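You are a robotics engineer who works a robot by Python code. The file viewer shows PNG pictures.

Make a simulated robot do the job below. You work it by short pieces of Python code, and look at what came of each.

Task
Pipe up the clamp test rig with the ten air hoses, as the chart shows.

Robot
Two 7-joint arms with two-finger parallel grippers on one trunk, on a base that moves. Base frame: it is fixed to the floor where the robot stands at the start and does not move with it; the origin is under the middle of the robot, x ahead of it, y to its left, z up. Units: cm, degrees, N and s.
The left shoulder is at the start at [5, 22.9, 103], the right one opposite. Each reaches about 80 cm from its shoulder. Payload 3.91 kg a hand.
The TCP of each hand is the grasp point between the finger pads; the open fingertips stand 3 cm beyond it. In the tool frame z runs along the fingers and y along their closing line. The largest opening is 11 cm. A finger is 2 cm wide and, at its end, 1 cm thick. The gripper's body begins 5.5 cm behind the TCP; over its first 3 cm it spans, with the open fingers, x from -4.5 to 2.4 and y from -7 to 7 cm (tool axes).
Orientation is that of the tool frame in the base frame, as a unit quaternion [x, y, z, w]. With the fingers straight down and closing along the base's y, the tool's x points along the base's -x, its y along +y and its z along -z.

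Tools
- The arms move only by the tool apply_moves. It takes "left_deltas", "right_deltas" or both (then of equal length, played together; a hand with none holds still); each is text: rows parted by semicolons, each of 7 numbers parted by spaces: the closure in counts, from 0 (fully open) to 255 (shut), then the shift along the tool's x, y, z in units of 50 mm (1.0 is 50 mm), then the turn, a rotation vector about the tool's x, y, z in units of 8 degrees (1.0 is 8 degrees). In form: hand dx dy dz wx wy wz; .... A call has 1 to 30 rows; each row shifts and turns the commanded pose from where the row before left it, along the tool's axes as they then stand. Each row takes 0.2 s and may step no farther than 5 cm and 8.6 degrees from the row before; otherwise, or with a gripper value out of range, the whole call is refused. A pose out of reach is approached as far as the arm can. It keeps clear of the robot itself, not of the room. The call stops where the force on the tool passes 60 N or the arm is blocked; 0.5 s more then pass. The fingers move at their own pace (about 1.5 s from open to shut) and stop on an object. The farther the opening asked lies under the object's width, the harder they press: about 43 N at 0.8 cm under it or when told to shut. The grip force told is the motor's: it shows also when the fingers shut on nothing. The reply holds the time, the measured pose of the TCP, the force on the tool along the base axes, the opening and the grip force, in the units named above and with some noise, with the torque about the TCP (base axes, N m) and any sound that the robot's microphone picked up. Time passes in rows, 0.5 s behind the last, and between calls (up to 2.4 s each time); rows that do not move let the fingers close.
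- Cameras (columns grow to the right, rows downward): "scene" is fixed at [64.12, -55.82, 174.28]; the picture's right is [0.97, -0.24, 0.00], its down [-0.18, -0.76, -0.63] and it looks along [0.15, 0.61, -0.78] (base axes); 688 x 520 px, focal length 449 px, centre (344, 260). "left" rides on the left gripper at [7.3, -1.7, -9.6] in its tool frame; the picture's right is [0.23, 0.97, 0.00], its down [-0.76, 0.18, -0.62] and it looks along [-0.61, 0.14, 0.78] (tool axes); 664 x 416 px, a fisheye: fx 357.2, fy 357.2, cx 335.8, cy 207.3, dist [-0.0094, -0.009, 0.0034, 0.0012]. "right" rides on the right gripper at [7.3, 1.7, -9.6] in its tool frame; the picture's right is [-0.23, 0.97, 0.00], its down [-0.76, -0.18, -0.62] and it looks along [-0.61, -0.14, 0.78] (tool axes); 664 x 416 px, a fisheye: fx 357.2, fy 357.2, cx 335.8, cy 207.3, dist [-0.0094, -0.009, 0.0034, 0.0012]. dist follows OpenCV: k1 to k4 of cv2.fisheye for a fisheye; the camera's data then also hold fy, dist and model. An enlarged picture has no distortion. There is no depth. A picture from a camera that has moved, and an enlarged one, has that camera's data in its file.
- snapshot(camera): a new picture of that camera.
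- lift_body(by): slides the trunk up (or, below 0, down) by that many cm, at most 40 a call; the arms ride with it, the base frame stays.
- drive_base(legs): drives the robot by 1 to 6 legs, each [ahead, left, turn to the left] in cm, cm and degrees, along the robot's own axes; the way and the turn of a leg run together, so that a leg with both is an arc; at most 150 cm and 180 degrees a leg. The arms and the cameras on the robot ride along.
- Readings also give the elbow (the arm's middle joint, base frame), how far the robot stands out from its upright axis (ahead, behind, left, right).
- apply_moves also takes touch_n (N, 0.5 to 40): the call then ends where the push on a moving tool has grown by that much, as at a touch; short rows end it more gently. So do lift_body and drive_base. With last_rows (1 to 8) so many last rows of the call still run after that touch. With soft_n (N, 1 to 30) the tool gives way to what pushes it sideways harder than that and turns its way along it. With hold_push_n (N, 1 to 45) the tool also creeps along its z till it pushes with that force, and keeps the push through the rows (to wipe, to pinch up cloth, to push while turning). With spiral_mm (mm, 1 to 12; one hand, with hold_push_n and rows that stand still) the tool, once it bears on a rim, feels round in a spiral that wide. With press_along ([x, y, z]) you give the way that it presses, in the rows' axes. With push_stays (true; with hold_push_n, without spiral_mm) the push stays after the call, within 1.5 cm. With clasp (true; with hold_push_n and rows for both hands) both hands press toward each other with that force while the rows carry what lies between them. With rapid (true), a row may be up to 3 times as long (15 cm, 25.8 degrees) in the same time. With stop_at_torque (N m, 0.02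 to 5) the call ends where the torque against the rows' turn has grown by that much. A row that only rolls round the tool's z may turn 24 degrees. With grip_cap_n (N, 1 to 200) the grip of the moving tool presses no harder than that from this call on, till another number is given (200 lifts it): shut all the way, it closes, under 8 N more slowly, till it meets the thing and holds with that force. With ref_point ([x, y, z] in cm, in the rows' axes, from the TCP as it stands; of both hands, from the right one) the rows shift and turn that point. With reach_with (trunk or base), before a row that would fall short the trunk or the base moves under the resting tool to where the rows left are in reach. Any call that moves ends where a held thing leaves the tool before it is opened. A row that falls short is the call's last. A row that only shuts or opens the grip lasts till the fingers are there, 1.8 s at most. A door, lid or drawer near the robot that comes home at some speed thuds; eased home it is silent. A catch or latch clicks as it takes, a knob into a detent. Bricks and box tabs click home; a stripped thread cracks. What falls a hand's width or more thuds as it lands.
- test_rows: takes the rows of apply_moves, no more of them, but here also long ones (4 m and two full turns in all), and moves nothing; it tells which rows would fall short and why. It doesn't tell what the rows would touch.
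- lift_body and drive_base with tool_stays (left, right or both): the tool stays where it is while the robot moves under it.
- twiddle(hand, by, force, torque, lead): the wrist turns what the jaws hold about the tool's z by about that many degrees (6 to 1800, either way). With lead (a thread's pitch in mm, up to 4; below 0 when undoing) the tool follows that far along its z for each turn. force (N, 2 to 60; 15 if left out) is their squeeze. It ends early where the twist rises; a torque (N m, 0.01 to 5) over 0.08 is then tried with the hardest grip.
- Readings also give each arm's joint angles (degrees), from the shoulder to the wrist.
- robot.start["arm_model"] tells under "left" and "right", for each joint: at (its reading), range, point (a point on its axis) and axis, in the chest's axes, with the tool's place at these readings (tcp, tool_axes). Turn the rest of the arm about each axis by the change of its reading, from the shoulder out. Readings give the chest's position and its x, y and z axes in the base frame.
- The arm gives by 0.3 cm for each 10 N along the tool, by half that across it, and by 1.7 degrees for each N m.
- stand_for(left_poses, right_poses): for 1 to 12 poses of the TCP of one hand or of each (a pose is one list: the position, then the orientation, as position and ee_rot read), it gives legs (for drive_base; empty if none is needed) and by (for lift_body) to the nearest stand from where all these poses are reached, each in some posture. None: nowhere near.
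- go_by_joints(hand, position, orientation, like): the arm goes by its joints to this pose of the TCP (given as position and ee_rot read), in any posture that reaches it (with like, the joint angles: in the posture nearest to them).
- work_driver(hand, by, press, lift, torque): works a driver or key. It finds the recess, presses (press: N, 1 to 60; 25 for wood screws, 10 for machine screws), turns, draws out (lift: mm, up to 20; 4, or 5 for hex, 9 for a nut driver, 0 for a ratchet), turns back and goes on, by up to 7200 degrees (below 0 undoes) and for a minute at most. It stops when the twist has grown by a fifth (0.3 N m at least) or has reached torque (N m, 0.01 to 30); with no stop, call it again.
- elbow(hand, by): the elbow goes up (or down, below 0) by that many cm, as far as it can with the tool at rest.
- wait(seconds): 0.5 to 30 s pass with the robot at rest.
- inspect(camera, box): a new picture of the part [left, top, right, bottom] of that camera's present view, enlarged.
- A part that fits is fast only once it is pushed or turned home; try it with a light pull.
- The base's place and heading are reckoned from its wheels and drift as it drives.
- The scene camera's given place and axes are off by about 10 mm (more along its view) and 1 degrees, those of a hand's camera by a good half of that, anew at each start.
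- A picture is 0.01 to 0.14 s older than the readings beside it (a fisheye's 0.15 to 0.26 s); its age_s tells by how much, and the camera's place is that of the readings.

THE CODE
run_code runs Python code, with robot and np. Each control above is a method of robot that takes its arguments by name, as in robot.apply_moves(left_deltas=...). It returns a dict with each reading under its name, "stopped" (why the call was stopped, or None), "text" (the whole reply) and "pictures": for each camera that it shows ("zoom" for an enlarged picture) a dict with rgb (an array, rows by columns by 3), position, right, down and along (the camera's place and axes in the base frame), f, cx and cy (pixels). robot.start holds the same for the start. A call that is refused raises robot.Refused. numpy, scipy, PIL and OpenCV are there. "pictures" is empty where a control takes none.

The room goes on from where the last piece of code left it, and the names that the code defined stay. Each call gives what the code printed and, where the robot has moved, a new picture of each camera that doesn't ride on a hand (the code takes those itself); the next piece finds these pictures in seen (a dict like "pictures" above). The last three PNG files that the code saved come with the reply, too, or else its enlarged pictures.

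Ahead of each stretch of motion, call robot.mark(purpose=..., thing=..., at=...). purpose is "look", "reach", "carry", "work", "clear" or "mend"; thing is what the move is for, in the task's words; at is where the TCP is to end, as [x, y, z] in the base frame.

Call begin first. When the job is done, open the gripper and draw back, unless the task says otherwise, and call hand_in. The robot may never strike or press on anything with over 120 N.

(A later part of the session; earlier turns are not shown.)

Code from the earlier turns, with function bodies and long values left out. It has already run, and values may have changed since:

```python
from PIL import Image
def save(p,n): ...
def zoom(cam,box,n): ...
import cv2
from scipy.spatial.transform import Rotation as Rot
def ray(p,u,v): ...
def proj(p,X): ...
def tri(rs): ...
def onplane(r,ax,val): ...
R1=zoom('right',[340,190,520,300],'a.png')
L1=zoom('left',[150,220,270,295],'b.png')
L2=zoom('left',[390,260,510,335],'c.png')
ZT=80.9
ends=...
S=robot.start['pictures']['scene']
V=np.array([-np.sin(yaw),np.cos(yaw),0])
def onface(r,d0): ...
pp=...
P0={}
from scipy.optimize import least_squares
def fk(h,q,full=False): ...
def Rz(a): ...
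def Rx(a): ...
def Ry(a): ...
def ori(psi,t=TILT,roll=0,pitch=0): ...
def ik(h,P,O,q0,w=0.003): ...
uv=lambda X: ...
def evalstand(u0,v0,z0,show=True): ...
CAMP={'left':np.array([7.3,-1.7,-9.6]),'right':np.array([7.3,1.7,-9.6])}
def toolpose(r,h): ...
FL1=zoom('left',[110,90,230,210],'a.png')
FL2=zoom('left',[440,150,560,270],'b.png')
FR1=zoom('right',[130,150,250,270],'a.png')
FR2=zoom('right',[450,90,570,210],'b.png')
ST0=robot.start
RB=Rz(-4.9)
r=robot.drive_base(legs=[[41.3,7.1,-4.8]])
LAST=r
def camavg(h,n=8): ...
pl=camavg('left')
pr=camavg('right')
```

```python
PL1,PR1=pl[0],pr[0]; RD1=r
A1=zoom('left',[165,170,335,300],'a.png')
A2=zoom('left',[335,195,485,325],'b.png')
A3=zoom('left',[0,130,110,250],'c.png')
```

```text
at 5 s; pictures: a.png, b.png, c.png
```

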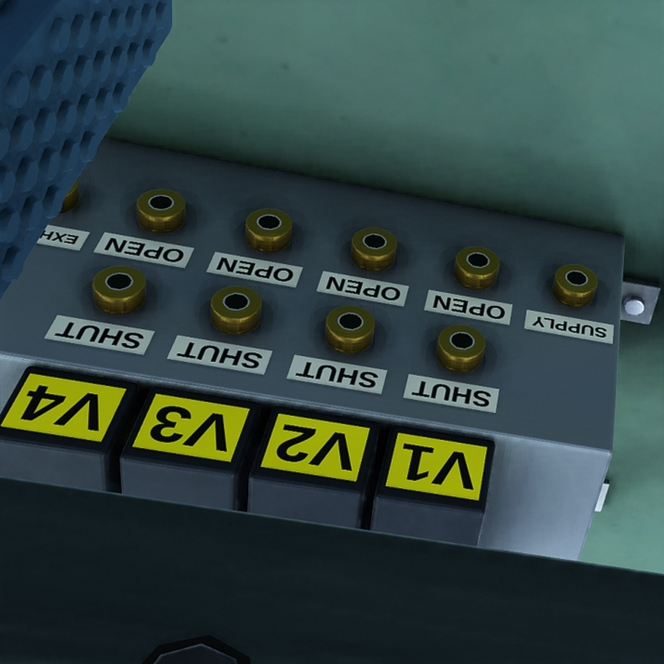

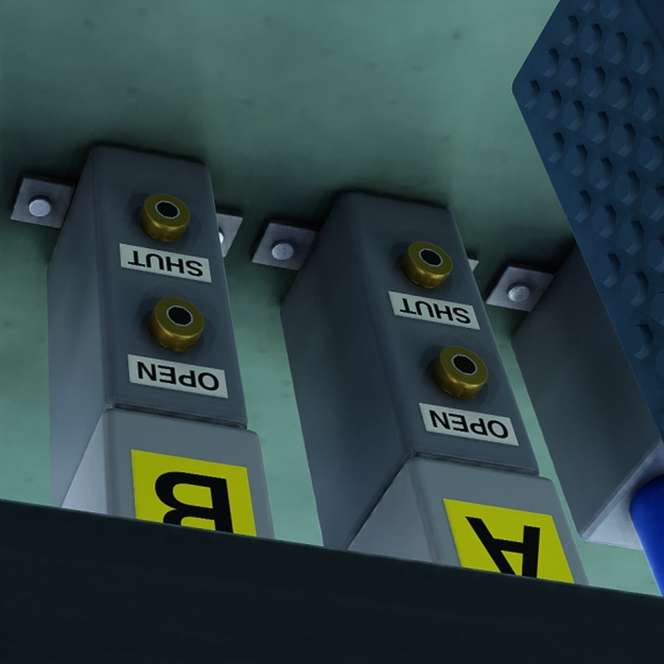

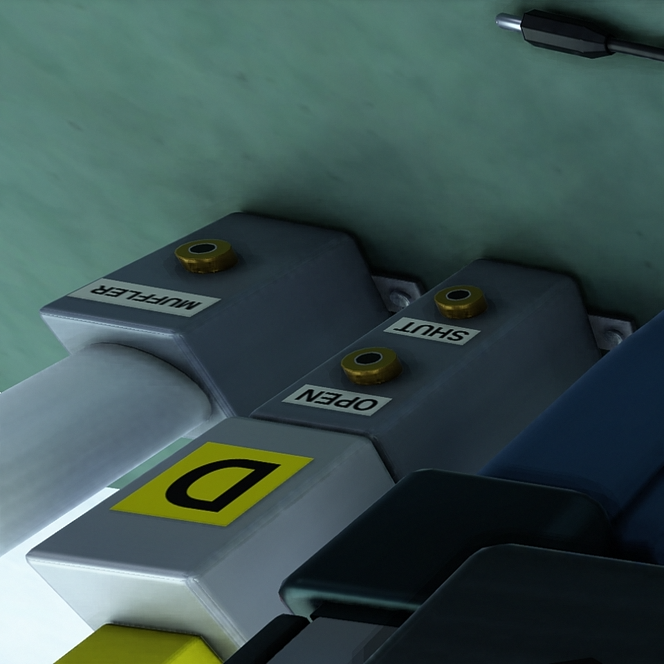

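```python
B1=zoom('right',[215,140,405,280],'a.png')
B2=zoom('right',[420,120,600,230],'b.png')
B3=zoom('right',[570,100,664,200],'c.png')
```

```text
at 5 s; pictures: a.png, b.png, c.png
```

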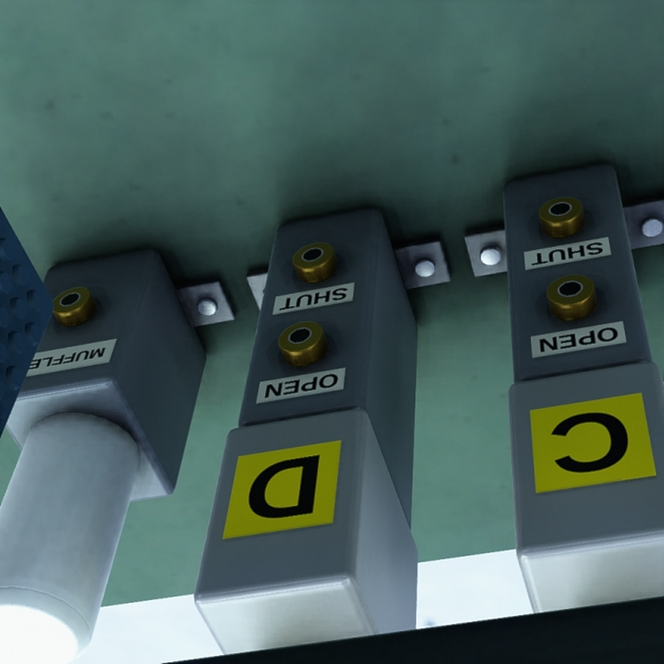

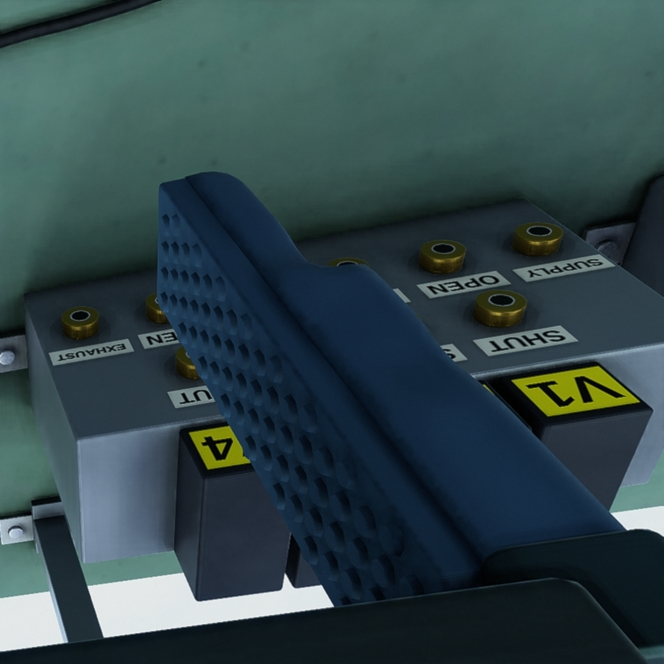

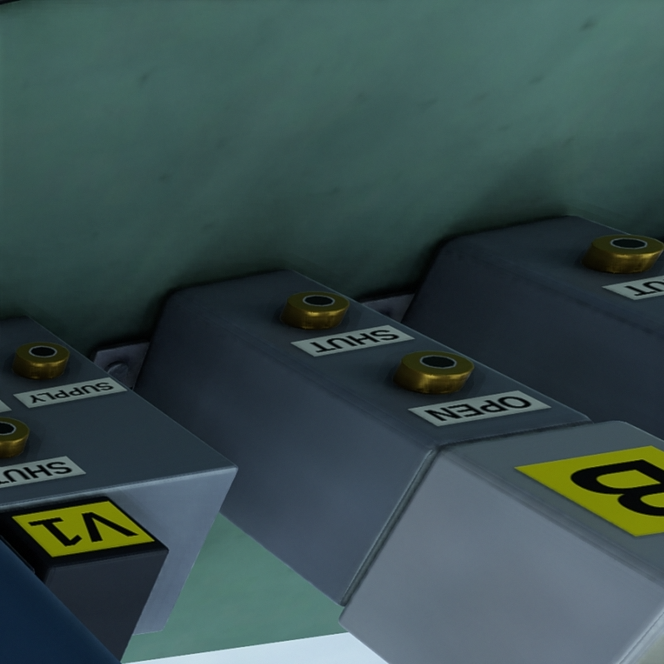

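```python
A4=zoom('left',[380,60,560,190],'a.png')
A5=zoom('left',[195,20,345,120],'b.png')
B4=zoom('right',[210,40,360,130],'c.png')
```

```text
at 5 s; pictures: a.png, b.png, c.png
```

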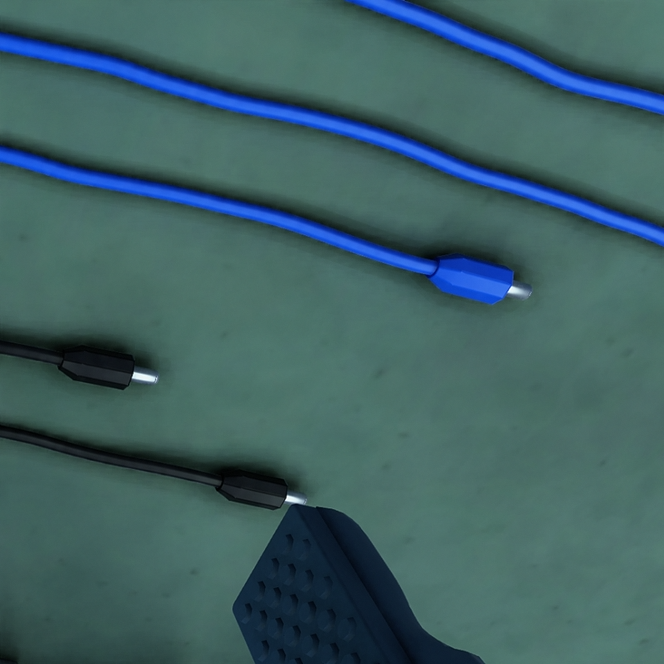

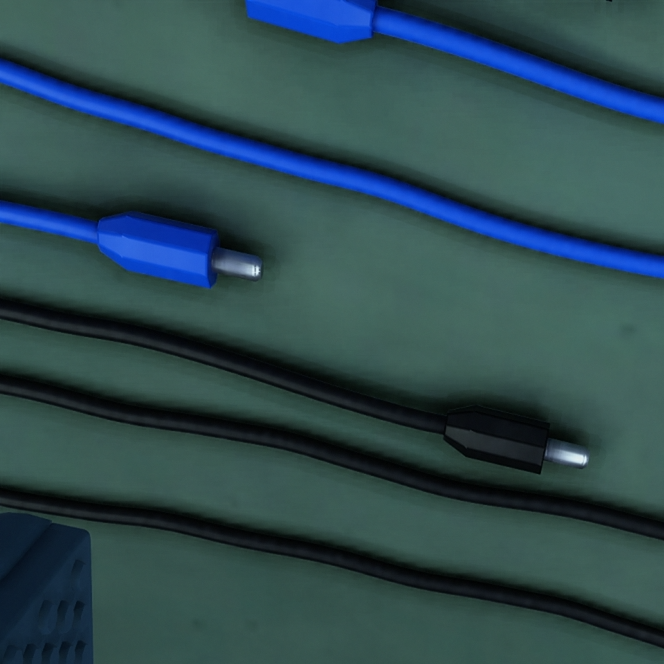

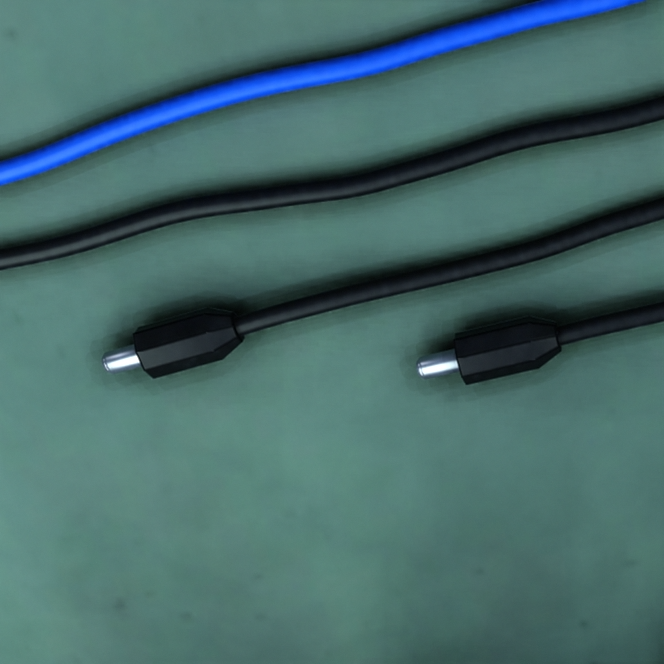

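```python
A6=zoom('left',[25,0,145,115],'a.png')
B5=zoom('right',[70,5,180,125],'b.png')
B6=zoom('right',[520,0,664,70],'c.png')
```

```text
at 5 s; pictures: a.png, b.png, c.png
```

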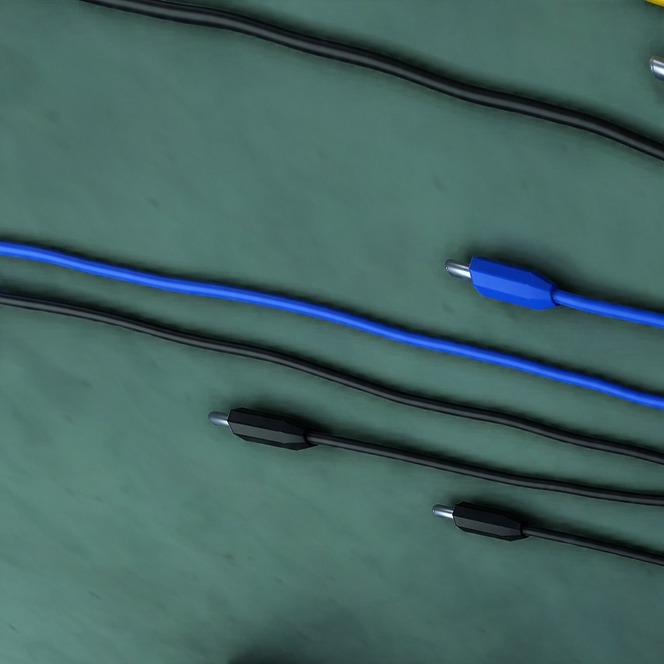

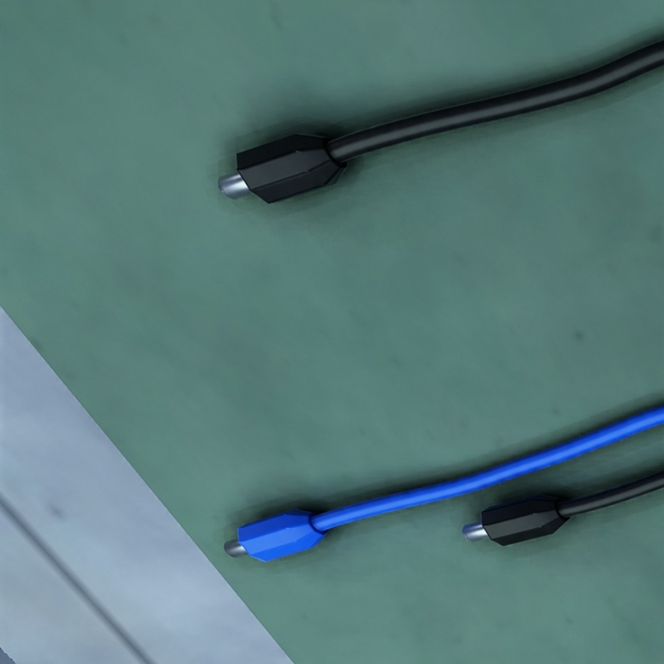

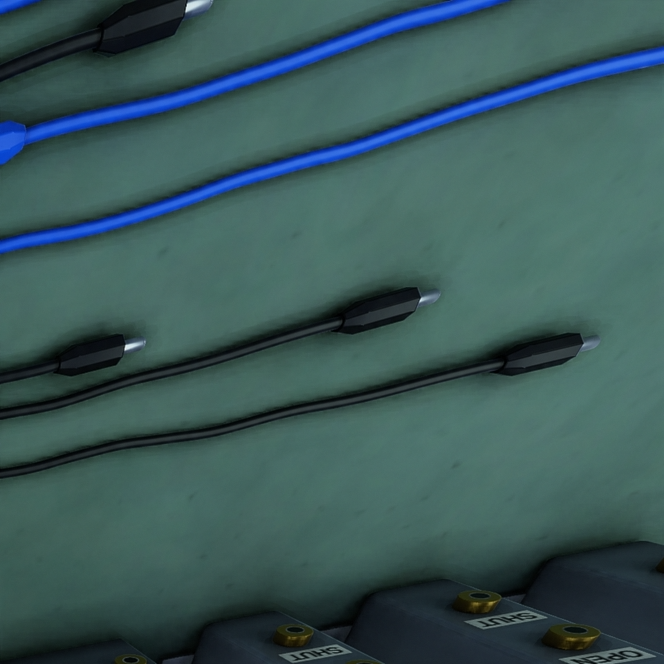

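```python
def camdir(p,u,v):
    o,d=ray(p,u,v); M=np.array([p['right'],p['down'],p['along']]); c=np.linalg.solve(M.T,d); return c/np.linalg.norm(c)
def orthn(M):
    a,b,c=np.linalg.svd(M); return a@c
def hole(p,u,v,rad=14):
    g=np.asarray(p['rgb']).astype(float).mean(2); u=int(round(u));v=int(round(v))
    x0=max(u-2*rad,0);y0=max(v-2*rad,0); s=g[y0:v+2*rad+1,x0:u+2*rad+1]
    s=cv2.GaussianBlur(s,(0,0),0.6); c=s[v-y0-2:v-y0+3,u-x0-2:u-x0+3].min()
    for dt in (22,15,10,6):
        n,lab,st,ce=cv2.connectedComponentsWithStats((s<c+dt).astype(np.uint8),connectivity=4); l=lab[v-y0,u-x0]
        if l>0 and st[l,2]<3*rad and st[l,3]<3*rad: return ce[l]+[x0,y0]
    return None
VIEWS={}; OBS=[]
def addview(name,cam,p,stand):
    VIEWS[name]=dict(cam=cam,pos=np.array(p['position'],float),M=orthn(np.array([p['right'],p['down'],p['along']]).T),stand=stand)
def addobs(view,p,lm,u,v,sig=1.0,refine=False):
    if refine:
        c=hole(p,u,v)
        if c is None: print('no hole',lm)
        else: u,v=c
    OBS.append((view,lm,camdir(p,u+0.5,v+0.5),sig/p['f']))
addview('S','scene',S,0); addview('L0','left',ST0['pictures']['left'],0); addview('R0','right',ST0['pictures']['right'],0)
addview('L1','left',PL1,1); addview('R1','right',PR1,1)
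for n,u,v in [('V4_open',160,203),('V3_open',268,222),('V2_open',374,241),('V1_open',478,260),('supply',576,278),('V4_shut',119,281),('V3_shut',236,301),('V2_shut',350,321),('V1_shut',462,340)]: addobs('L1',A1,n,u,v,1,True)
for n,u,v in [('B_shut',167,209),('B_open',179,315),('A_shut',430,257),('A_open',464,364)]: addobs('L1',A2,n,u,v,1,True)
for n,u,v in [('muf',203,248),('D_shut',459,294),('D_open',368,358)]: addobs('L1',A3,n,u,v,1,True)
for n,u,v in [('muf',70,299),('D_shut',312,254),('D_open',300,335),('C_shut',560,209),('C_open',570,288)]: addobs('R1',B1,n,u,v,1,True)
for n,u,v in [('exh',80,316),('V1_open',443,249),('supply',538,231),('V1_shut',501,300)]: addobs('R1',B2,n,u,v,1,True)
for n,u,v in [('B_shut',318,301),('B_open',438,361),('A_shut',627,243)]: addobs('R1',B3,n,u,v,1,True)
for n,(p,u,v) in pp.items(): addobs('S',p,n,u-1,v,2.5)
tips=[('L1',A4,'b3L',529,292),('L1',A4,'k3L',157,378),('L1',A4,'k4L',304,501),('L1',A5,'b4L',262,267),('L1',A5,'k2L',587,457),
('R1',B4,'k3R',104,362),('R1',B4,'k4R',418,367),('L1',A6,'b3R',448,266),('L1',A6,'k3R',213,417),('L1',A6,'k4R',435,510),
('R1',B5,'k1R',223,187),('R1',B5,'b4R',229,549),('R1',B5,'k2R',466,533),('R1',B6,'k2L',143,343),('R1',B6,'k3L',436,295),('R1',B6,'k4L',595,342),
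('R0',R1,'yelR',49,255),('R0',R1,'b1R',407,269),('R0',R1,'b3R',163,434),('L0',L1,'b1R',95,340),('L0',L1,'redR',256,255),('L0',L2,'yelL',318,395)]
for w,p,n,u,v in tips: addobs(w,p,n,u,v,2.5)
for k,e in ends.items():
    addobs('S',e[0][0],k+'L',e[0][1],e[0][2]+2,2)
    if k!='b4': addobs('S',e[1][0],k+'R',e[1][1],e[1][2]-2,2)
MN={'left':orthn(np.array([[0.227,0.9739,0],[-0.7617,0.1776,-0.623],[-0.6069,0.1414,0.7822]]).T),'right':orthn(np.array([[-0.227,0.9739,0],[-0.7617,-0.1776,-0.623],[-0.6069,-0.1414,0.7822]]).T)}
FOBS=[('left',camdir(FL1,531,203),(1,-1),11),('left',camdir(FL1,536,391),(-1,-1),11),('left',camdir(FL2,176,149),(1,1),11),('left',camdir(FL2,85,307),(-1,1),11),
('right',camdir(FR1,470,138),(1,-1),11),('right',camdir(FR1,557,293),(-1,-1),11),('right',camdir(FR2,109,228),(1,1),11),('right',camdir(FR2,106,410),(-1,1),11)]
PORTS=list(pp.keys())
def zkey(n): return 'zhm' if (n[0]=='V' and n.endswith('shut')) else ('zhc' if (n[0] in 'ABCD' and n.endswith('open')) else 'zl')
def vkey(n): return 'v_'+n.split('_')[0]
PAR={'e_left':np.zeros(6),'e_right':np.zeros(6),'e_scene':np.zeros(6),'yaw':np.array([-4.9]),'u':np.array([102.2]),'zl':np.array([85.3]),'zhm':np.array([90.]),'zhc':np.array([90.6]),'zp':np.array([80.8]),'fing':np.array([1.,3.,0.])}
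for n in PORTS: PAR[vkey(n)]=np.array([P0[n]@V]); PAR['d_'+n]=np.zeros(3)
for k,e in ends.items():
    for s,i in (('L',0),('R',1)): PAR['t_'+k+s]=onplane(ray(*e[i]),2,ZT)[:2]
REFSTAND=1
def lmpos(par,n):
    if n in PORTS: return Rz(par['yaw'][0])@(np.array([par['u'][0],par[vkey(n)][0],par[zkey(n)][0]])+par['d_'+n])
    return np.r_[par['t_'+n],par['zp'][0]]
def rv(w): return Rot.from_rotvec(np.radians(w)).as_matrix()
SC={0:np.zeros(3),1:np.array([41.23,5.7,0])}
def campose(par,name):
    w=VIEWS[name]; e=par['e_'+w['cam']]; pos=w['pos']+w['M']@e[:3]; M=w['M']@rv(e[3:])
    if 'n_'+name in par: n=par['n_'+name]; pos=pos+n[:3]; M=rv(n[3:])@M
    if w['stand']!=REFSTAND:
        s=par['s_%d'%w['stand']]; c=SC[w['stand']]; pos=Rz(s[2])@(pos-c)+c+[s[0],s[1],0]; M=Rz(s[2])@M
    return pos,M
def resid(par):
    out=[]; cp={n:campose(par,n) for n in VIEWS}; L={}
    for w,lm,d,sg in OBS:
        if lm not in L: L[lm]=lmpos(par,lm)
        pos,M=cp[w]; c=M.T@(L[lm]-pos); out+=list((c[:2]/c[2]-d[:2]/d[2])/sg)
    for h,d,(sx,sy),op in FOBS:
        e=par['e_'+h]; f=par['fing']; X=np.array([sx*f[0],sy*(op/2+f[2]),f[1]])
        c=(MN[h]@rv(e[3:])).T@(X-CAMP[h]-MN[h]@e[:3]); out+=list((c[:2]/c[2]-d[:2]/d[2])/0.0015)
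    for k,v in par.items():
        if k in('e_left','e_right'): out+=list(v/np.array([.4,.4,.4,.6,.6,.6]))
        elif k=='e_scene': out+=list(v/np.array([1,1,1.5,1,1,1]))
        elif k[:2]=='n_': out+=list(v/np.array([.08,.08,.08,.1,.1,.1]))
        elif k[:2]=='s_': out+=list(v/np.array([1,1,1.]))
        elif k[:2]=='d_': out+=list(v/0.02)
        elif k=='fing': out+=list((v-[1,3,0])/np.array([.15,.1,.1]))
    return np.array(out)
def solve(verbose=True):
    for n,w in VIEWS.items():
        if w['cam']!='scene': PAR.setdefault('n_'+n,np.zeros(6))
        if w['stand']!=REFSTAND: PAR.setdefault('s_%d'%w['stand'],np.zeros(3))
    ks=list(PAR); ix=np.cumsum([0]+[len(PAR[k]) for k in ks])
    un=lambda x:{k:x[ix[i]:ix[i+1]] for i,k in enumerate(ks)}
    s=least_squares(lambda x:resid(un(x)),np.concatenate([PAR[k] for k in ks]),loss='soft_l1',f_scale=2,max_nfev=12)
    PAR.update(un(s.x.copy())); sd=un(np.sqrt(np.diag(np.linalg.pinv(s.jac.T@s.jac))))
    if verbose:
        print('rms',np.sqrt(np.mean(s.fun**2)))
        for i,o in enumerate(OBS):
            if np.abs(s.fun[2*i:2*i+2]).max()>2.5: print('out',o[0],o[1],s.fun[2*i:2*i+2])
        for k in ks:
            if k[:2] not in('d_','t_','n_'): print(k,PAR[k],'+-',sd[k])
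    return s
import time; t=time.time(); s=solve(); print(time.time()-t)
for k in ends: print(k,uv(lmpos(PAR,k+'L')),uv(lmpos(PAR,k+'R')))
```

```text
rms 1.9944734338311
out R1 muf [0.28 3.21]
out R1 D_open [2.45 2.72]
out R1 exh [2.85 0.5 ]
out R1 A_shut [-5.69 -0.53]
out L1 b3L [7.87 3.83]
out L1 k3L [8.33 2.05]
out L1 k4L [7.31 1.21]
out L1 b4L [11.99  0.91]
out L1 k2L [10.59  2.25]
out R1 k3R [ 2.29 -3.31]
out R1 k4R [ 2.55 -2.54]
out L1 b3R [ 7.47 -0.67]
out L1 k3R [ 4.43 -1.69]
out L1 k4R [ 4.41 -1.47]
out R1 k1R [ 0.19 -5.75]
out R1 b4R [-1.59 -4.78]
out R1 k2R [-0.25 -3.52]
out R1 k3L [2.63 0.65]
out L0 redR [ 2.5  -0.47]
out L0 yelL [8.84 0.69]
out S redL [ 1.09 -2.85]
out S b1L [ 1.13 -2.71]
out S b2L [ 1.27 -2.87]
e_left [-0.14  0.03  0.09 -0.   -0.01 -0.29] +- [0.06 0.11 0.24 0.27 0.19 0.11]
e_right [-0.15  0.01 -0.38 -0.19 -0.17 -0.21] +- [0.06 0.11 0.24 0.26 0.21 0.12]
e_scene [ 0.02  0.15 -0.01 -0.24  0.04  0.07] +- [0.69 0.47 0.55 0.23 0.34 0.37]
yaw [-4.88] +- [0.15]
u [101.83] +- [0.3]
zl [85.19] +- [0.41]
zhm [89.88] +- [0.38]
zhc [90.5] +- [0.38]
zp [80.69] +- [0.41]
fing [0.99 2.79 0.15] +- [0.02 0.16 0.09]
v_airin [66.35] +- [0.62]
v_A [55.61] +- [0.4]
v_B [45.12] +- [0.33]
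v_supply [35.02] +- [0.3]
v_V1 [30.9] +- [0.28]
v_V2 [26.75] +- [0.27]
v_V3 [22.57] +- [0.27]
v_V4 [18.4] +- [0.27]
v_exh [14.39] +- [0.29]
v_C [4.17] +- [0.3]
v_D [-6.12] +- [0.34]
v_muf [-16.98] +- [0.41]
s_0 [-0.03  0.25  0.28] +- [0.38 0.48 0.33]
1.3626072406768799
red [62.44 78.99 80.69] [62.34 16.32 80.69]
yel [65.21 59.87 80.69] [64.99 -2.3  80.69]
b1 [69.8  74.36 80.69] [67.59 11.88 80.69]
b2 [74.08 84.   80.69] [72.85 21.46 80.69]
b3 [77.38 63.63 80.69] [76.76  1.57 80.69]
b4 [79.95 23.45 80.69] [ 81.1  -37.67  80.69]
k1 [70.4  33.82 80.69] [ 70.28 -27.86  80.69]
k2 [83.38 34.09 80.69] [ 82.92 -27.31  80.69]
k3 [84.81 49.35 80.69] [ 86.46 -12.5   80.69]
k4 [89.26 59.23 80.69] [88.92 -2.79 80.69]
at 5 s; pictures: none, as the robot has not moved
```

```python
def solve(verbose=True,it=8):
    for n,w in VIEWS.items():
        if w['cam']!='scene': PAR.setdefault('n_'+n,np.zeros(6))
        if w['stand']!=REFSTAND: PAR.setdefault('s_%d'%w['stand'],np.zeros(3))
    ks=list(PAR); ix=np.cumsum([0]+[len(PAR[k]) for k in ks])
    un=lambda x:{k:x[ix[i]:ix[i+1]] for i,k in enumerate(ks)}
    x=np.concatenate([PAR[k] for k in ks]).astype(float); no=2*len(OBS)
    for i in range(it):
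        f=resid(un(x))
        if i in (0,3):
            J=np.zeros((len(f),len(x)))
            for j in range(len(x)):
                y=x.copy(); y[j]+=1e-4; J[:,j]=(resid(un(y))-f)/1e-4
        w=np.ones(len(f))
        if i>1: w[:no]=1/np.sqrt(np.sqrt(1+(f[:no]/2)**2))
        H=(J*w[:,None]).T@(J*w[:,None])+1e-6*np.eye(len(x)); x=x-np.linalg.solve(H,J.T@(w*w*f))
    f=resid(un(x)); PAR.update(un(x.copy())); sd=un(np.sqrt(np.diag(np.linalg.inv(H))))
    if verbose:
        print('rms',np.sqrt(np.mean(f**2)))
        for i,o in enumerate(OBS):
            if np.abs(f[2*i:2*i+2]).max()>2.5: print('out',o[0],o[1],f[2*i:2*i+2])
        for k in ks:
            if k[:2] not in('d_','t_','n_') and (verbose>1 or k[:2]!='v_'): print(k,PAR[k],'+-',sd[k])
    return f
f=solve(2)
for k in ends: print(k,uv(lmpos(PAR,k+'L')),uv(lmpos(PAR,k+'R')))
```

```text
rms 0.34346182896715577
e_left [-0.07 -0.08  0.57  0.09 -0.53 -0.28] +- [0.04 0.08 0.19 0.22 0.13 0.09]
e_right [ 0.1  -0.26 -0.15 -0.75 -1.05 -0.42] +- [0.04 0.08 0.19 0.21 0.14 0.09]
e_scene [-0.04  0.93  0.29 -0.28  0.25  0.09] +- [0.57 0.39 0.41 0.18 0.26 0.29]
yaw [-5.12] +- [0.12]
u [102.17] +- [0.22]
zl [84.16] +- [0.32]
zhm [88.89] +- [0.29]
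zhc [89.49] +- [0.29]
zp [80.51] +- [0.31]
fing [0.98 2.96 0.09] +- [0.02 0.1  0.07]
v_airin [66.86] +- [0.44]
v_A [55.69] +- [0.29]
v_B [45.14] +- [0.25]
v_supply [34.99] +- [0.23]
v_V1 [30.87] +- [0.22]
v_V2 [26.66] +- [0.21]
v_V3 [22.43] +- [0.21]
v_V4 [18.22] +- [0.21]
v_exh [14.12] +- [0.22]
v_C [3.95] +- [0.22]
v_D [-6.59] +- [0.25]
v_muf [-17.63] +- [0.3]
s_0 [-0.06 -0.03  0.31] +- [0.28 0.38 0.27]
red [62.62 76.4  80.51] [62.6  15.25 80.51]
yel [65.36 57.68 80.51] [65.22 -3.24 80.51]
b1 [69.89 71.9  80.51] [67.78 10.93 80.51]
b2 [74.09 81.34 80.51] [73.03 20.31 80.51]
b3 [77.43 61.63 80.51] [76.91  0.66 80.51]
b4 [80.08 22.27 80.51] [ 81.3  -38.65  80.51]
k1 [70.54 32.13 80.51] [ 70.4  -28.68  80.51]
k2 [83.42 32.76 80.51] [ 83.03 -28.13  80.51]
k3 [84.85 47.59 80.51] [ 86.55 -13.29  80.51]
k4 [89.3  57.3  80.51] [89.   -3.59 80.51]
at 5 s; pictures: none, as the robot has not moved
```

```python
def cray(view,p,u,v):
    pos,M=campose(PAR,view); return pos,M@camdir(p,u+.5,v+.5)
zp=PAR['zp'][0]
def pt(view,p,u,v,z=None): return uv(onplane(cray(view,p,u,v),2,zp if z is None else z))
for nm,w,p,pts in [('k2L','L1',A5,[(587,457),(546,449),(470,431),(444,423),(549,424),(541,474),(570,442),(566,467)]),('b4L','L1',A5,[(262,267),(214,259),(127,242),(99,234),(217,232),(209,288)]),
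   ('k4R','R1',B4,[(418,367),(460,360),(540,343),(561,336),(455,335),(466,384)]),('k4L','L1',A4,[(304,501),(283,496),(236,486),(219,482)]),('k4L','R1',B6,[(595,342),(578,346),(520,361),(503,366)])]:
    Q=np.array([pt(w,p,*q) for q in pts]); print(nm,Q[:,:2].tolist().__repr__()[:0],'stem',np.linalg.norm(Q[0]-Q[1]).round(2),'hex',np.linalg.norm(Q[2]-Q[1]).round(2),'body',np.linalg.norm(Q[3]-Q[1]).round(2),'yaw',np.degrees(np.arctan2(*(Q[0]-Q[3])[[1,0]])).round(1),Q[0],Q[3],[np.linalg.norm(Q[i]-Q[i+1]).round(2) for i in range(4,len(Q),2)])
def tray(h,p,u,v):
    e=PAR['e_'+h]; return CAMP[h]+MN[h]@e[:3], MN[h]@rv(e[3:])@camdir(p,u+.5,v+.5)
for q in [(531,203),(490,194),(440,185),(400,203),(295,321),(198,324),(0,505)]: print(q,onplane(tray('left',FL1,*q),0,1.0))
for q in [(72,252),(582,322),(25,340),(612,395)]: print(q,onplane(tray('left',PL1,*q),0,2.0),onplane(tray('left',PL1,*q),0,2.4))
```

```text
k2L  stem 1.33 hex 2.45 body 3.29 yaw 89.7 [83.4  32.78 80.51] [83.37 28.17 80.51] [np.float64(1.63), np.float64(0.82)]
b4L  stem 1.39 hex 2.5 body 3.29 yaw 92.2 [80.08 22.29 80.51] [80.26 17.62 80.51] [np.float64(1.6)]
k4R  stem 1.37 hex 2.6 body 3.3 yaw -91.1 [89.   -3.61 80.51] [89.09  1.05 80.51] [np.float64(1.58)]
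k4L  stem 1.15 hex 2.52 body 3.43 yaw 89.5 [89.33 57.37 80.51] [89.29 52.79 80.51] []
k4L  stem 0.79 hex 2.69 body 3.47 yaw 91.7 [89.34 57.3  80.51] [89.46 53.04 80.51] []
(531, 203) [ 1.   -5.58  2.9 ]
(490, 194) [ 1.   -5.93  2.9 ]
(440, 185) [ 1.   -6.34  2.87]
(400, 203) [ 1.   -6.5   2.39]
(295, 321) [ 1.   -6.42  0.26]
(198, 324) [ 1.   -6.96 -0.03]
(0, 505) [ 1.   -6.96 -2.31]
(72, 252) [ 2.   -5.65 -5.5 ] [ 2.4  -5.34 -5.79]
(582, 322) [ 2.    5.64 -5.38] [ 2.4   5.05 -5.67]
(25, 340) [ 2.   -5.61 -7.52] [ 2.4  -5.3  -7.65]
(612, 395) [ 2.    5.7  -7.48] [ 2.4   5.11 -7.61]
at 5 s; pictures: none, as the robot has not moved
```

```python
from scipy.interpolate import PchipInterpolator, CubicSpline
from scipy.spatial.transform import Slerp, RotationSpline
H2=('left','right')
GRIP={'left':0,'right':0}
def cur(h): return toolpose(LAST,h)
def cnt(w): return int(round(255*(1-w/11)))
def dense(P0_,O0_,wps,n=400):
    Ps=[P0_]+[np.array(w[0],float) for w in wps]; Os=[O0_]+[w[1] for w in wps]
    d=[max(np.linalg.norm(Ps[i+1]-Ps[i])/5,np.degrees(Rot.from_matrix(Os[i].T@Os[i+1]).magnitude())/8.6,1e-3) for i in range(len(wps))]
    t=np.r_[0,np.cumsum(d)]; return t,Ps,Os
def plan(paths,grips=None,speed=0.85,n=None,ease=True,gspan=(0,0.8),starts=None):
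    D={h:dense(*(starts[h] if starts else cur(h)),w) for h,w in paths.items()}
    nw={len(D[h][0]) for h in D}
    if len(nw)==1:
        T=np.r_[0,np.cumsum(np.max([np.diff(D[h][0]) for h in D],axis=0))]; D={h:(T,)+D[h][1:] for h in D}
    F={}
    for h,(t,Ps,Os) in D.items():
        t=t/t[-1]; rvs=np.array([Rot.from_matrix(o@Os[0].T).as_rotvec() for o in Os])
        F[h]=(PchipInterpolator(t,np.array(Ps)),PchipInterpolator(t,rvs),Os[0])
    N=n or 1
    while True:
        if ease and N>=4:
            w=np.ones(N); k=min(3,N//2) if N>7 else 1
            for i in range(k): w[i]=w[-1-i]=(i+1)/(k+1)
        else: w=np.ones(N)
        s=np.r_[0,np.cumsum(w)]/w.sum(); rows={}; mx=0
        for h,(fp,fr,O0_) in F.items():
            Pp=fp(s); Oo=[Rot.from_rotvec(x).as_matrix()@O0_ for x in fr(s)]; rr=[]
            g0=GRIP[h]; g1=(grips or {}).get(h,g0)
            for i in range(N):
                d=Oo[i].T@(Pp[i+1]-Pp[i])/5; a=np.degrees(Rot.from_matrix(Oo[i].T@Oo[i+1]).as_rotvec())/8
                mx=max(mx,np.linalg.norm(d),np.linalg.norm(a)*8/8.6)
                g=g0+(g1-g0)*np.clip(((i+1)/N-gspan[0])/(gspan[1]-gspan[0]),0,1)
                rr.append([int(round(g))]+list(d)+list(a))
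            rows[h]=rr
        if mx<=speed or N>=60: break
        N+=1
    return rows
def txt(rr): return '; '.join('%d '%r[0]+' '.join('%.5f'%x for x in r[1:]) for r in rr)
def kw(rows,a=0,b=None): return {h+'_deltas':txt(rr[a:b]) for h,rr in rows.items()}
def status(r):
    print('t',r['time'],'stopped:',r['stopped'])
    for h in H2:
        print(' ',h[0],'uvz',uv(np.array(r[h+'_position'])),'F',uv(np.array(r[h+'_wrist_force'])),'T',uv(np.array(r[h+'_wrist_torque'])),'open',r[h+'_opening'],'gf',r[h+'_gripper_force'],'q',np.round(r[h+'_joint angles']).astype(int).tolist(),'elb',uv(np.array(r[h+'_elbow'])).round(0))
    known=('time','left_','right_','trunk','robot x','stands','chest')
    for l in r['text'].split('\n'):
        if not l.startswith(known): print('  >',l)
def run(rows,**k):
    global LAST
    N=len(next(iter(rows.values())))
    for a in range(0,N,30):
        r=robot.apply_moves(**kw(rows,a,a+30),**k); LAST=r
        for h in rows: GRIP[h]=rows[h][min(a+29,N-1)][0]
        if r['stopped']: break
    status(r); return r
def test(rows):
    N=len(next(iter(rows.values()))); r=robot.test_rows(**kw(rows,0,30)); print(N,'rows:',r['text']); return r
def err(h,P,O):
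    p,o=cur(h); print('  err',h,uv(p-P),uv(np.degrees(Rot.from_matrix(o@O.T).as_rotvec())))
def B(u,v,z): return RB@np.array([u,v,z],float)
ZTAB=79.85; FWD=4.05
def grasp_pose(tip,yawdeg,dz=0):
    O=ori(yawdeg-4.9); a=Rz(yawdeg-4.9)@np.array([1,0,0.]); P=B(tip[0],tip[1],ZTAB+3.2+dz)-FWD*a
    return P,O
gl=grasp_pose((89.3,57.3),90,4); gr=grasp_pose((89.0,-3.6),-91,4)
rows=plan({'left':[gl],'right':[gr]},{'left':cnt(3.0),'right':cnt(2.7)})
test(rows)
```

```text
16 rows: every row is in reach
at 5 s; pictures: scene
```

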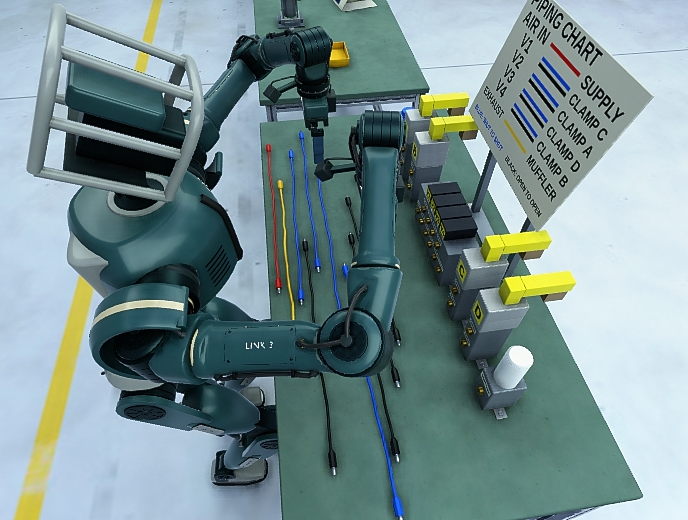

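```python
robot.mark(purpose='reach',thing='black air hose',at=list(gl[0]))
r=run(rows); err('left',*gl); err('right',*gr)
def snap(h): return robot.snapshot(camera=h)['pictures'][h]
PL2=snap('left'); PR2=snap('right')
def side(ims,n,h=None):
    ims=[np.asarray(i['rgb'] if isinstance(i,dict) else i).astype(np.uint8) for i in ims]; H=max(i.shape[0] for i in ims)
    Image.fromarray(np.hstack([np.pad(i,((0,H-i.shape[0]),(0,0),(0,0))) for i in ims])).save(n)
def zm(cam,box): return robot.inspect(camera=cam,box=[int(round(b)) for b in box])['pictures']['zoom']
side([PL2,PR2],'a.png')
C1=zm('left',[256,50,416,210]); C2=zm('right',[256,50,416,210]); save(C1,'b.png'); save(C2,'c.png')
```

```text
t 8.3 stopped: None
  l uvz [89.37 53.3  87.15] F [ 0.44 -0.46  0.9 ] T [-0.02  0.01 -0.02] open 3.01 gf 0.1 q [88, 58, -104, 89, 64, -91, 125] elb [ 64.  57. 112.]
  r uvz [89.02  0.43 87.08] F [0.48 0.24 0.1 ] T [ 0.01  0.03 -0.01] open 2.73 gf 0.0 q [95, 5, -115, 76, -90, 96, -20] elb [ 77. -15. 115.]
  > left joints allow a turn about the tool's z of: [300.0, -50.0]
  > right joints allow a turn about the tool's z of: [190.0, -150.0]
  err left [0.07 0.05 0.1 ] [-0.22  0.1  -0.19]
  err right [-0.05 -0.02  0.03] [-0.05  0.14  0.16]
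at 8 s; pictures: scene, a.png, b.png, c.png
```

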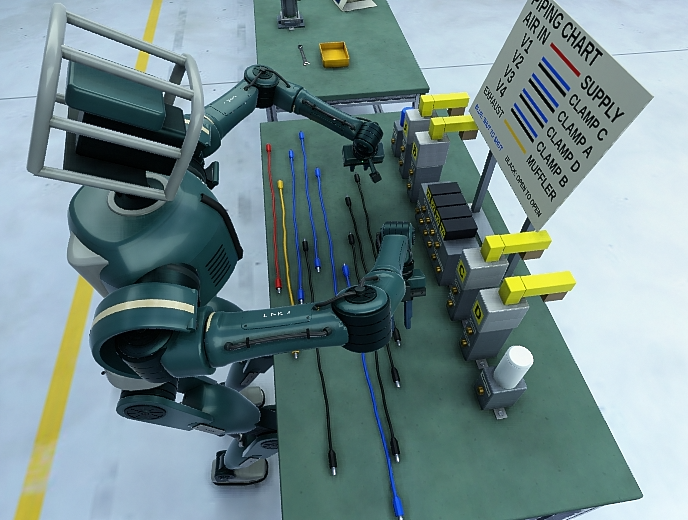

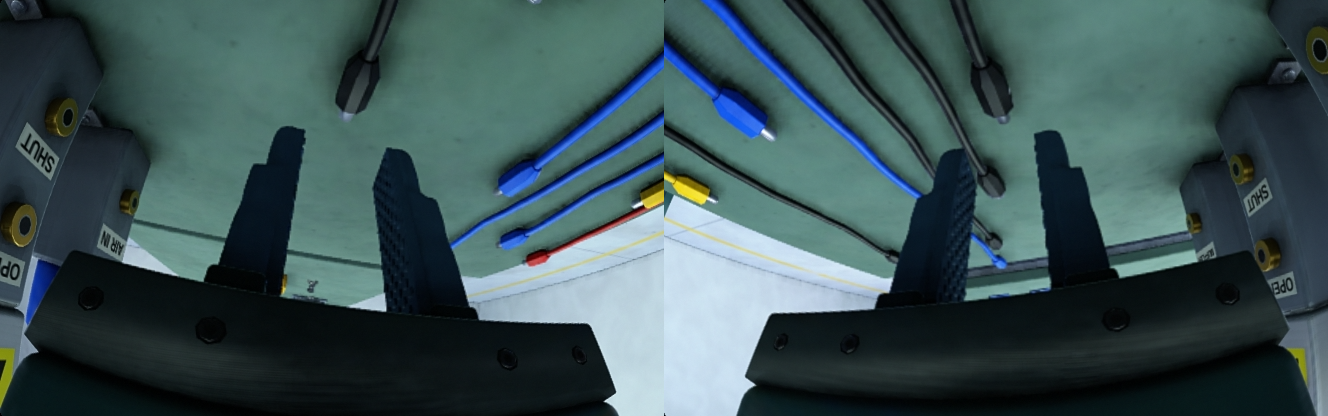

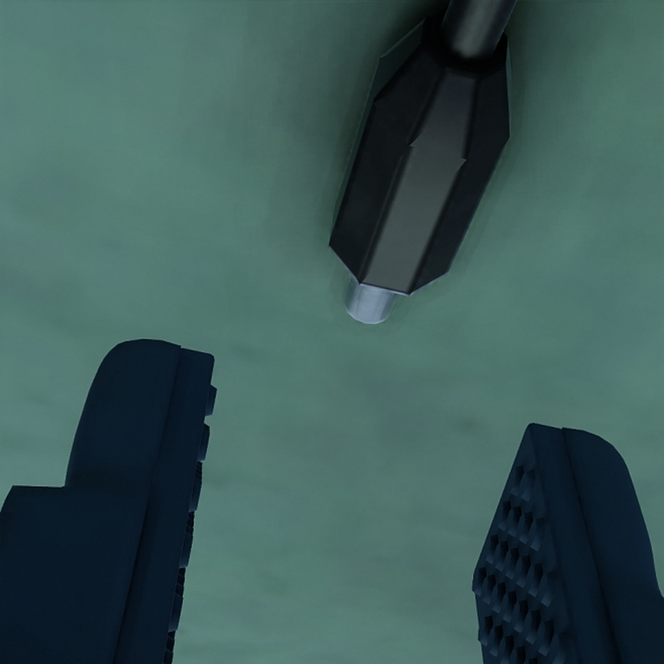

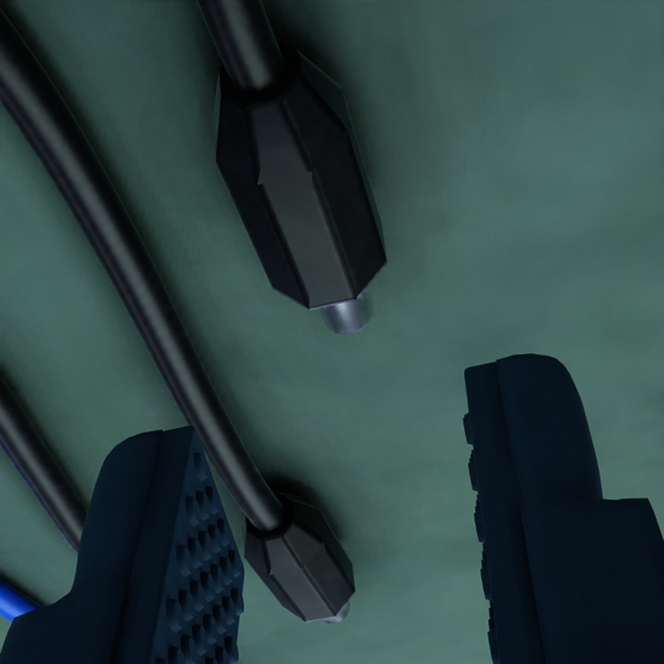

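```python
addview('L2','left',PL2,1); addview('R2','right',PR2,1)
FOBS+= [('left',camdir(C1,215,355),(1,-1),3.01),('left',camdir(C1,531,423),(1,1),3.01),('left',camdir(C1,472,590),(-1,1),3.01),('right',camdir(C2,193,426),(1,-1),2.73),('right',camdir(C2,465,368),(1,1),2.73)]
def cproj(view,p,X):
    pos,M=campose(PAR,view); q=dict(p); q.update(position=pos,right=M[:,0],down=M[:,1],along=M[:,2]); return proj(q,X)-0.5
D1=zm('left',[0,80,170,260]); D2=zm('right',[500,130,640,290]); D3=zm('left',[485,150,664,280]); D4=zm('right',[0,80,130,220])
for w,p,ns in (('L2',D1,['A_shut','A_open','airin']),('R2',D2,['D_shut','D_open','muf']),('L2',D3,['b3L','b2L','b1L','redL','yelL']),('R2',D4,['b3R','yelR'])):
    for n in ns: print(w,n,cproj(w,p,lmpos(PAR,n)))
side([D1,D2],'a.png'); side([D3,D4],'b.png')
for w,p,qs in (('L2',C1,[(361,283),(410,294),(413,144),(465,160)]),('R2',C2,[(309,308),(357,299),(260,184),(313,172)])):
    print([pt(w,p,*q,z=zp+0.78) for q in qs])
```

```text
L2 A_shut [372.03 223.21]
L2 A_open [220.79 472.01]
L2 airin [585.03 431.59]
R2 D_shut [289.87 189.04]
R2 D_open [414.5  469.22]
R2 muf [ 96.58 362.54]
L2 b3L [ 22.15 274.74]
L2 b2L [-135.52  417.81]
L2 b1L [ 32.13 389.96]
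L2 redL [101.13 432.45]
L2 yelL [472.47 297.82]
R2 b3R [592.71 343.39]
R2 yelR [376.45 505.71]
[array([89.49, 56.07, 81.29]), array([88.87, 56.07, 81.29]), array([89.45, 53.63, 81.29]), array([88.87, 53.68, 81.29])]
[array([88.53, -2.39, 81.29]), array([89.14, -2.43, 81.29]), array([88.56, -0.02, 81.29]), array([89.16, -0.03, 81.29])]
at 8 s; pictures: a.png, b.png
```

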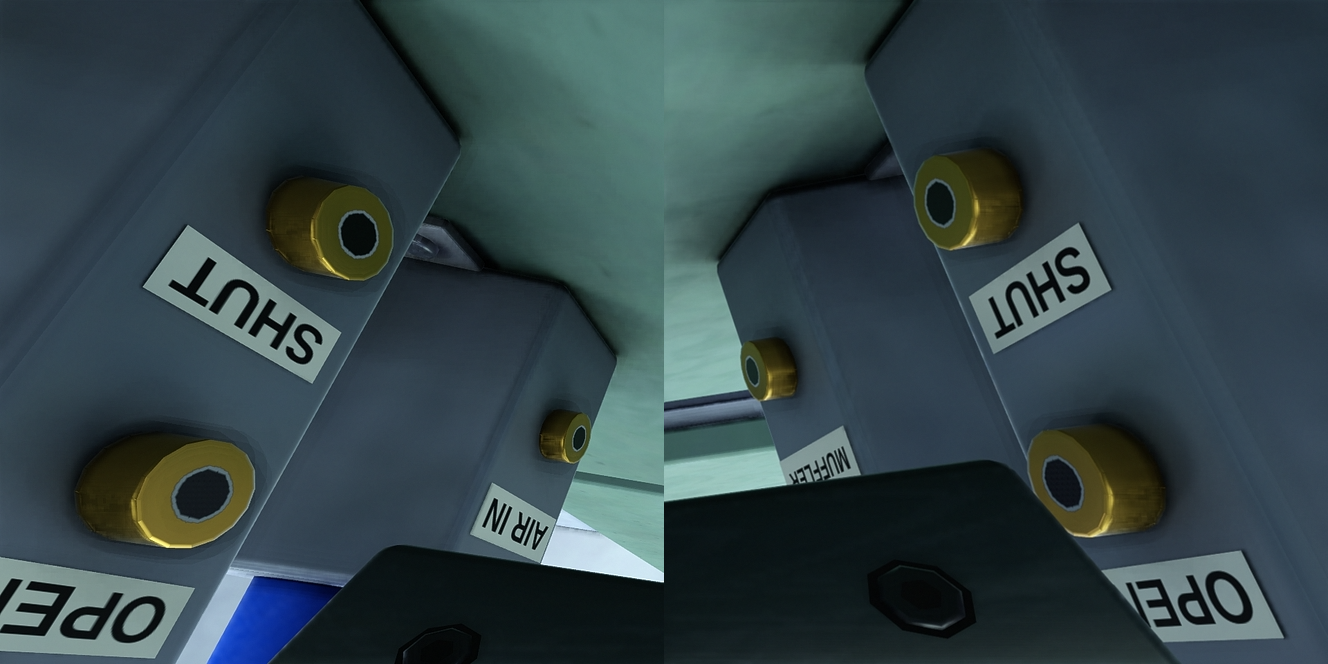

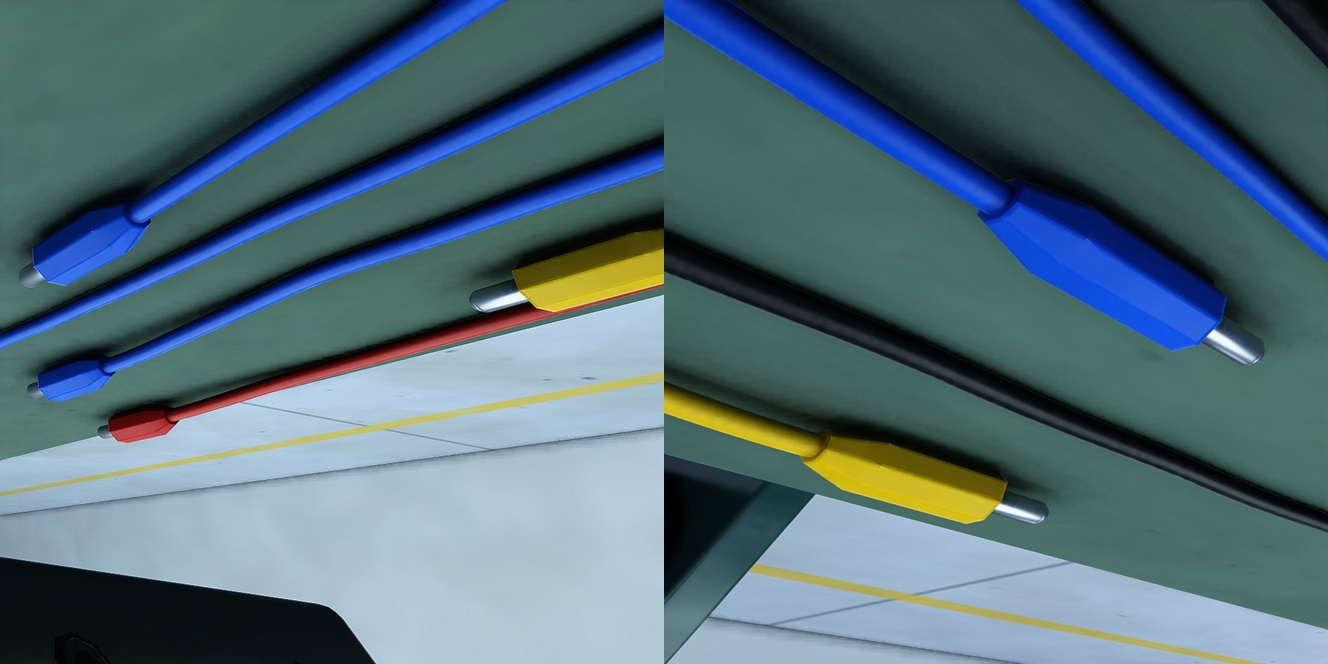

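```python
for n,u,v in [('A_shut',359,234),('A_open',203,494),('airin',580,438)]: addobs('L2',D1,n,u,v,1.5)
for n,u,v in [('D_shut',276,203),('D_open',399,483),('muf',88,371)]: addobs('R2',D2,n,u,v,1.5)
for n,u,v in [('b3L',27,279),('b1L',32,391),('redL',102,432),('yelL',476,301)]: addobs('L2',D3,n,u,v,2.5)
for n,u,v in [('b3R',593,353),('yelR',379,513)]: addobs('R2',D4,n,u,v,2.5)
addobs('L2',C1,'k4L',368,307,3); addobs('R2',C2,'k4R',348,316,3)
f=solve(2); zp=PAR['zp'][0]
for w,p,qs in (('L2',C1,[(361,283),(410,294),(413,144),(465,160)]),('R2',C2,[(309,308),(357,299),(260,184),(313,172)])):
    print([pt(w,p,*q,z=zp+0.74) for q in qs])
for k in ends: print(k,uv(lmpos(PAR,k+'L')),uv(lmpos(PAR,k+'R')))
print(PAR['n_L2'],PAR['n_R2'])
```

```text
rms 0.4714636883371168
e_left [-0.08 -0.14  0.52 -0.12 -0.52 -0.27] +- [0.03 0.06 0.06 0.13 0.11 0.07]
e_right [ 0.08 -0.25 -0.23 -0.8  -0.99 -0.36] +- [0.03 0.06 0.07 0.14 0.11 0.08]
e_scene [-0.61  0.99  0.76 -0.18  0.43 -0.06] +- [0.44 0.33 0.3  0.15 0.21 0.24]
yaw [-5.2] +- [0.09]
u [101.96] +- [0.08]
zl [84.51] +- [0.1]
zhm [89.21] +- [0.1]
zhc [89.81] +- [0.1]
zp [80.77] +- [0.11]
fing [1.   2.93 0.1 ] +- [0.01 0.08 0.01]
v_airin [66.61] +- [0.24]
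v_A [55.56] +- [0.18]
v_B [45.07] +- [0.16]
v_supply [34.98] +- [0.16]
v_V1 [30.88] +- [0.15]
v_V2 [26.69] +- [0.15]
v_V3 [22.49] +- [0.15]
v_V4 [18.3] +- [0.15]
v_exh [14.21] +- [0.16]
v_C [4.11] +- [0.16]
v_D [-6.36] +- [0.17]
v_muf [-17.33] +- [0.19]
s_0 [ 0.12 -0.04  0.26] +- [0.19 0.34 0.25]
[array([89.51, 55.71, 81.51]), array([88.91, 55.71, 81.51]), array([89.48, 53.32, 81.51]), array([88.91, 53.37, 81.51])]
[array([88.62, -2.13, 81.51]), array([89.23, -2.16, 81.51]), array([88.66,  0.23, 81.51]), array([89.24,  0.21, 81.51])]
red [62.81 76.02 80.77] [62.67 15.2  80.77]
yel [65.53 57.49 80.77] [65.29 -3.25 80.77]
b1 [70.05 71.6  80.77] [67.84 10.89 80.77]
b2 [74.16 81.01 80.77] [73.05 20.25 80.77]
b3 [77.44 61.37 80.77] [76.91  0.67 80.77]
b4 [80.05 22.21 80.77] [ 81.23 -38.39  80.77]
k1 [70.59 32.   80.77] [ 70.39 -28.46  80.77]
k2 [83.39 32.66 80.77] [ 82.94 -27.91  80.77]
k3 [84.83 47.45 80.77] [ 86.46 -13.18  80.77]
k4 [89.21 57.12 80.77] [88.9  -3.52 80.77]
[-0.01  0.02 -0.08  0.02  0.09  0.01] [ 0.06  0.05  0.06 -0.   -0.02  0.02]
at 8 s; pictures: none, as the robot has not moved
```

```python
ZTAB=80.0; BACK=2.7
def grasp_pose(face,yawdeg,dz=0):
    O=ori(yawdeg-4.9); a=Rz(yawdeg-4.9)@np.array([1,0,0.]); P=B(face[0],face[1],ZTAB+3.22+dz)-BACK*a
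    return P,O
def griprows(g): return {h:[[v,0,0,0,0,0,0]] for h,v in g.items()}
gl=grasp_pose((89.21,55.71),89.7); gr=grasp_pose((88.925,-2.145),-90.6)
robot.mark(purpose='reach',thing='black air hose',at=list(gl[0]))
r=run(plan({'left':[gl],'right':[gr]},n=4),touch_n=6); err('left',*gl); err('right',*gr)
if not r['stopped']:
    r=run(griprows({'left':255,'right':255}))
PL=snap('left'); PR=snap('right'); side([PL,PR],'a.png')
C1=zm('left',[256,90,416,250]); C2=zm('right',[256,90,416,250]); side([C1,C2],'b.png')
```

```text
t 10.7 stopped: stopped in row 4 (right hand): the force on the tool changed by as much as was asked; the commanded pose now lies on the row's line, as far along as the tool got
  l uvz [89.26 52.97 83.35] F [ 0.27  0.32 -0.1 ] T [-0.01 -0.01  0.03] open 3.01 gf 0.0 q [84, 56, -105, 87, 62, -87, 127] elb [ 64.  57. 110.]
  r uvz [88.84  0.57 83.43] F [ 0.22 -0.28  1.8 ] T [-0.02  0.03  0.05] open 2.73 gf 0.1 q [91, 4, -117, 74, -92, 93, -20] elb [ 77. -14. 113.]
  > left joints allow a turn about the tool's z of: [300.0, -50.0]
  > right joints allow a turn about the tool's z of: [190.0, -150.0]
  > stopped in row 4 (right hand): the force on the tool changed by as much as was asked; the commanded pose now lies on the row's line, as far along as the tool got
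  err left [ 0.07 -0.04  0.13] [ 0.43 -0.01 -0.01]
  err right [-0.12  0.02  0.21] [-0.12  0.1  -0.07]
at 11 s; pictures: scene, a.png, b.png
```

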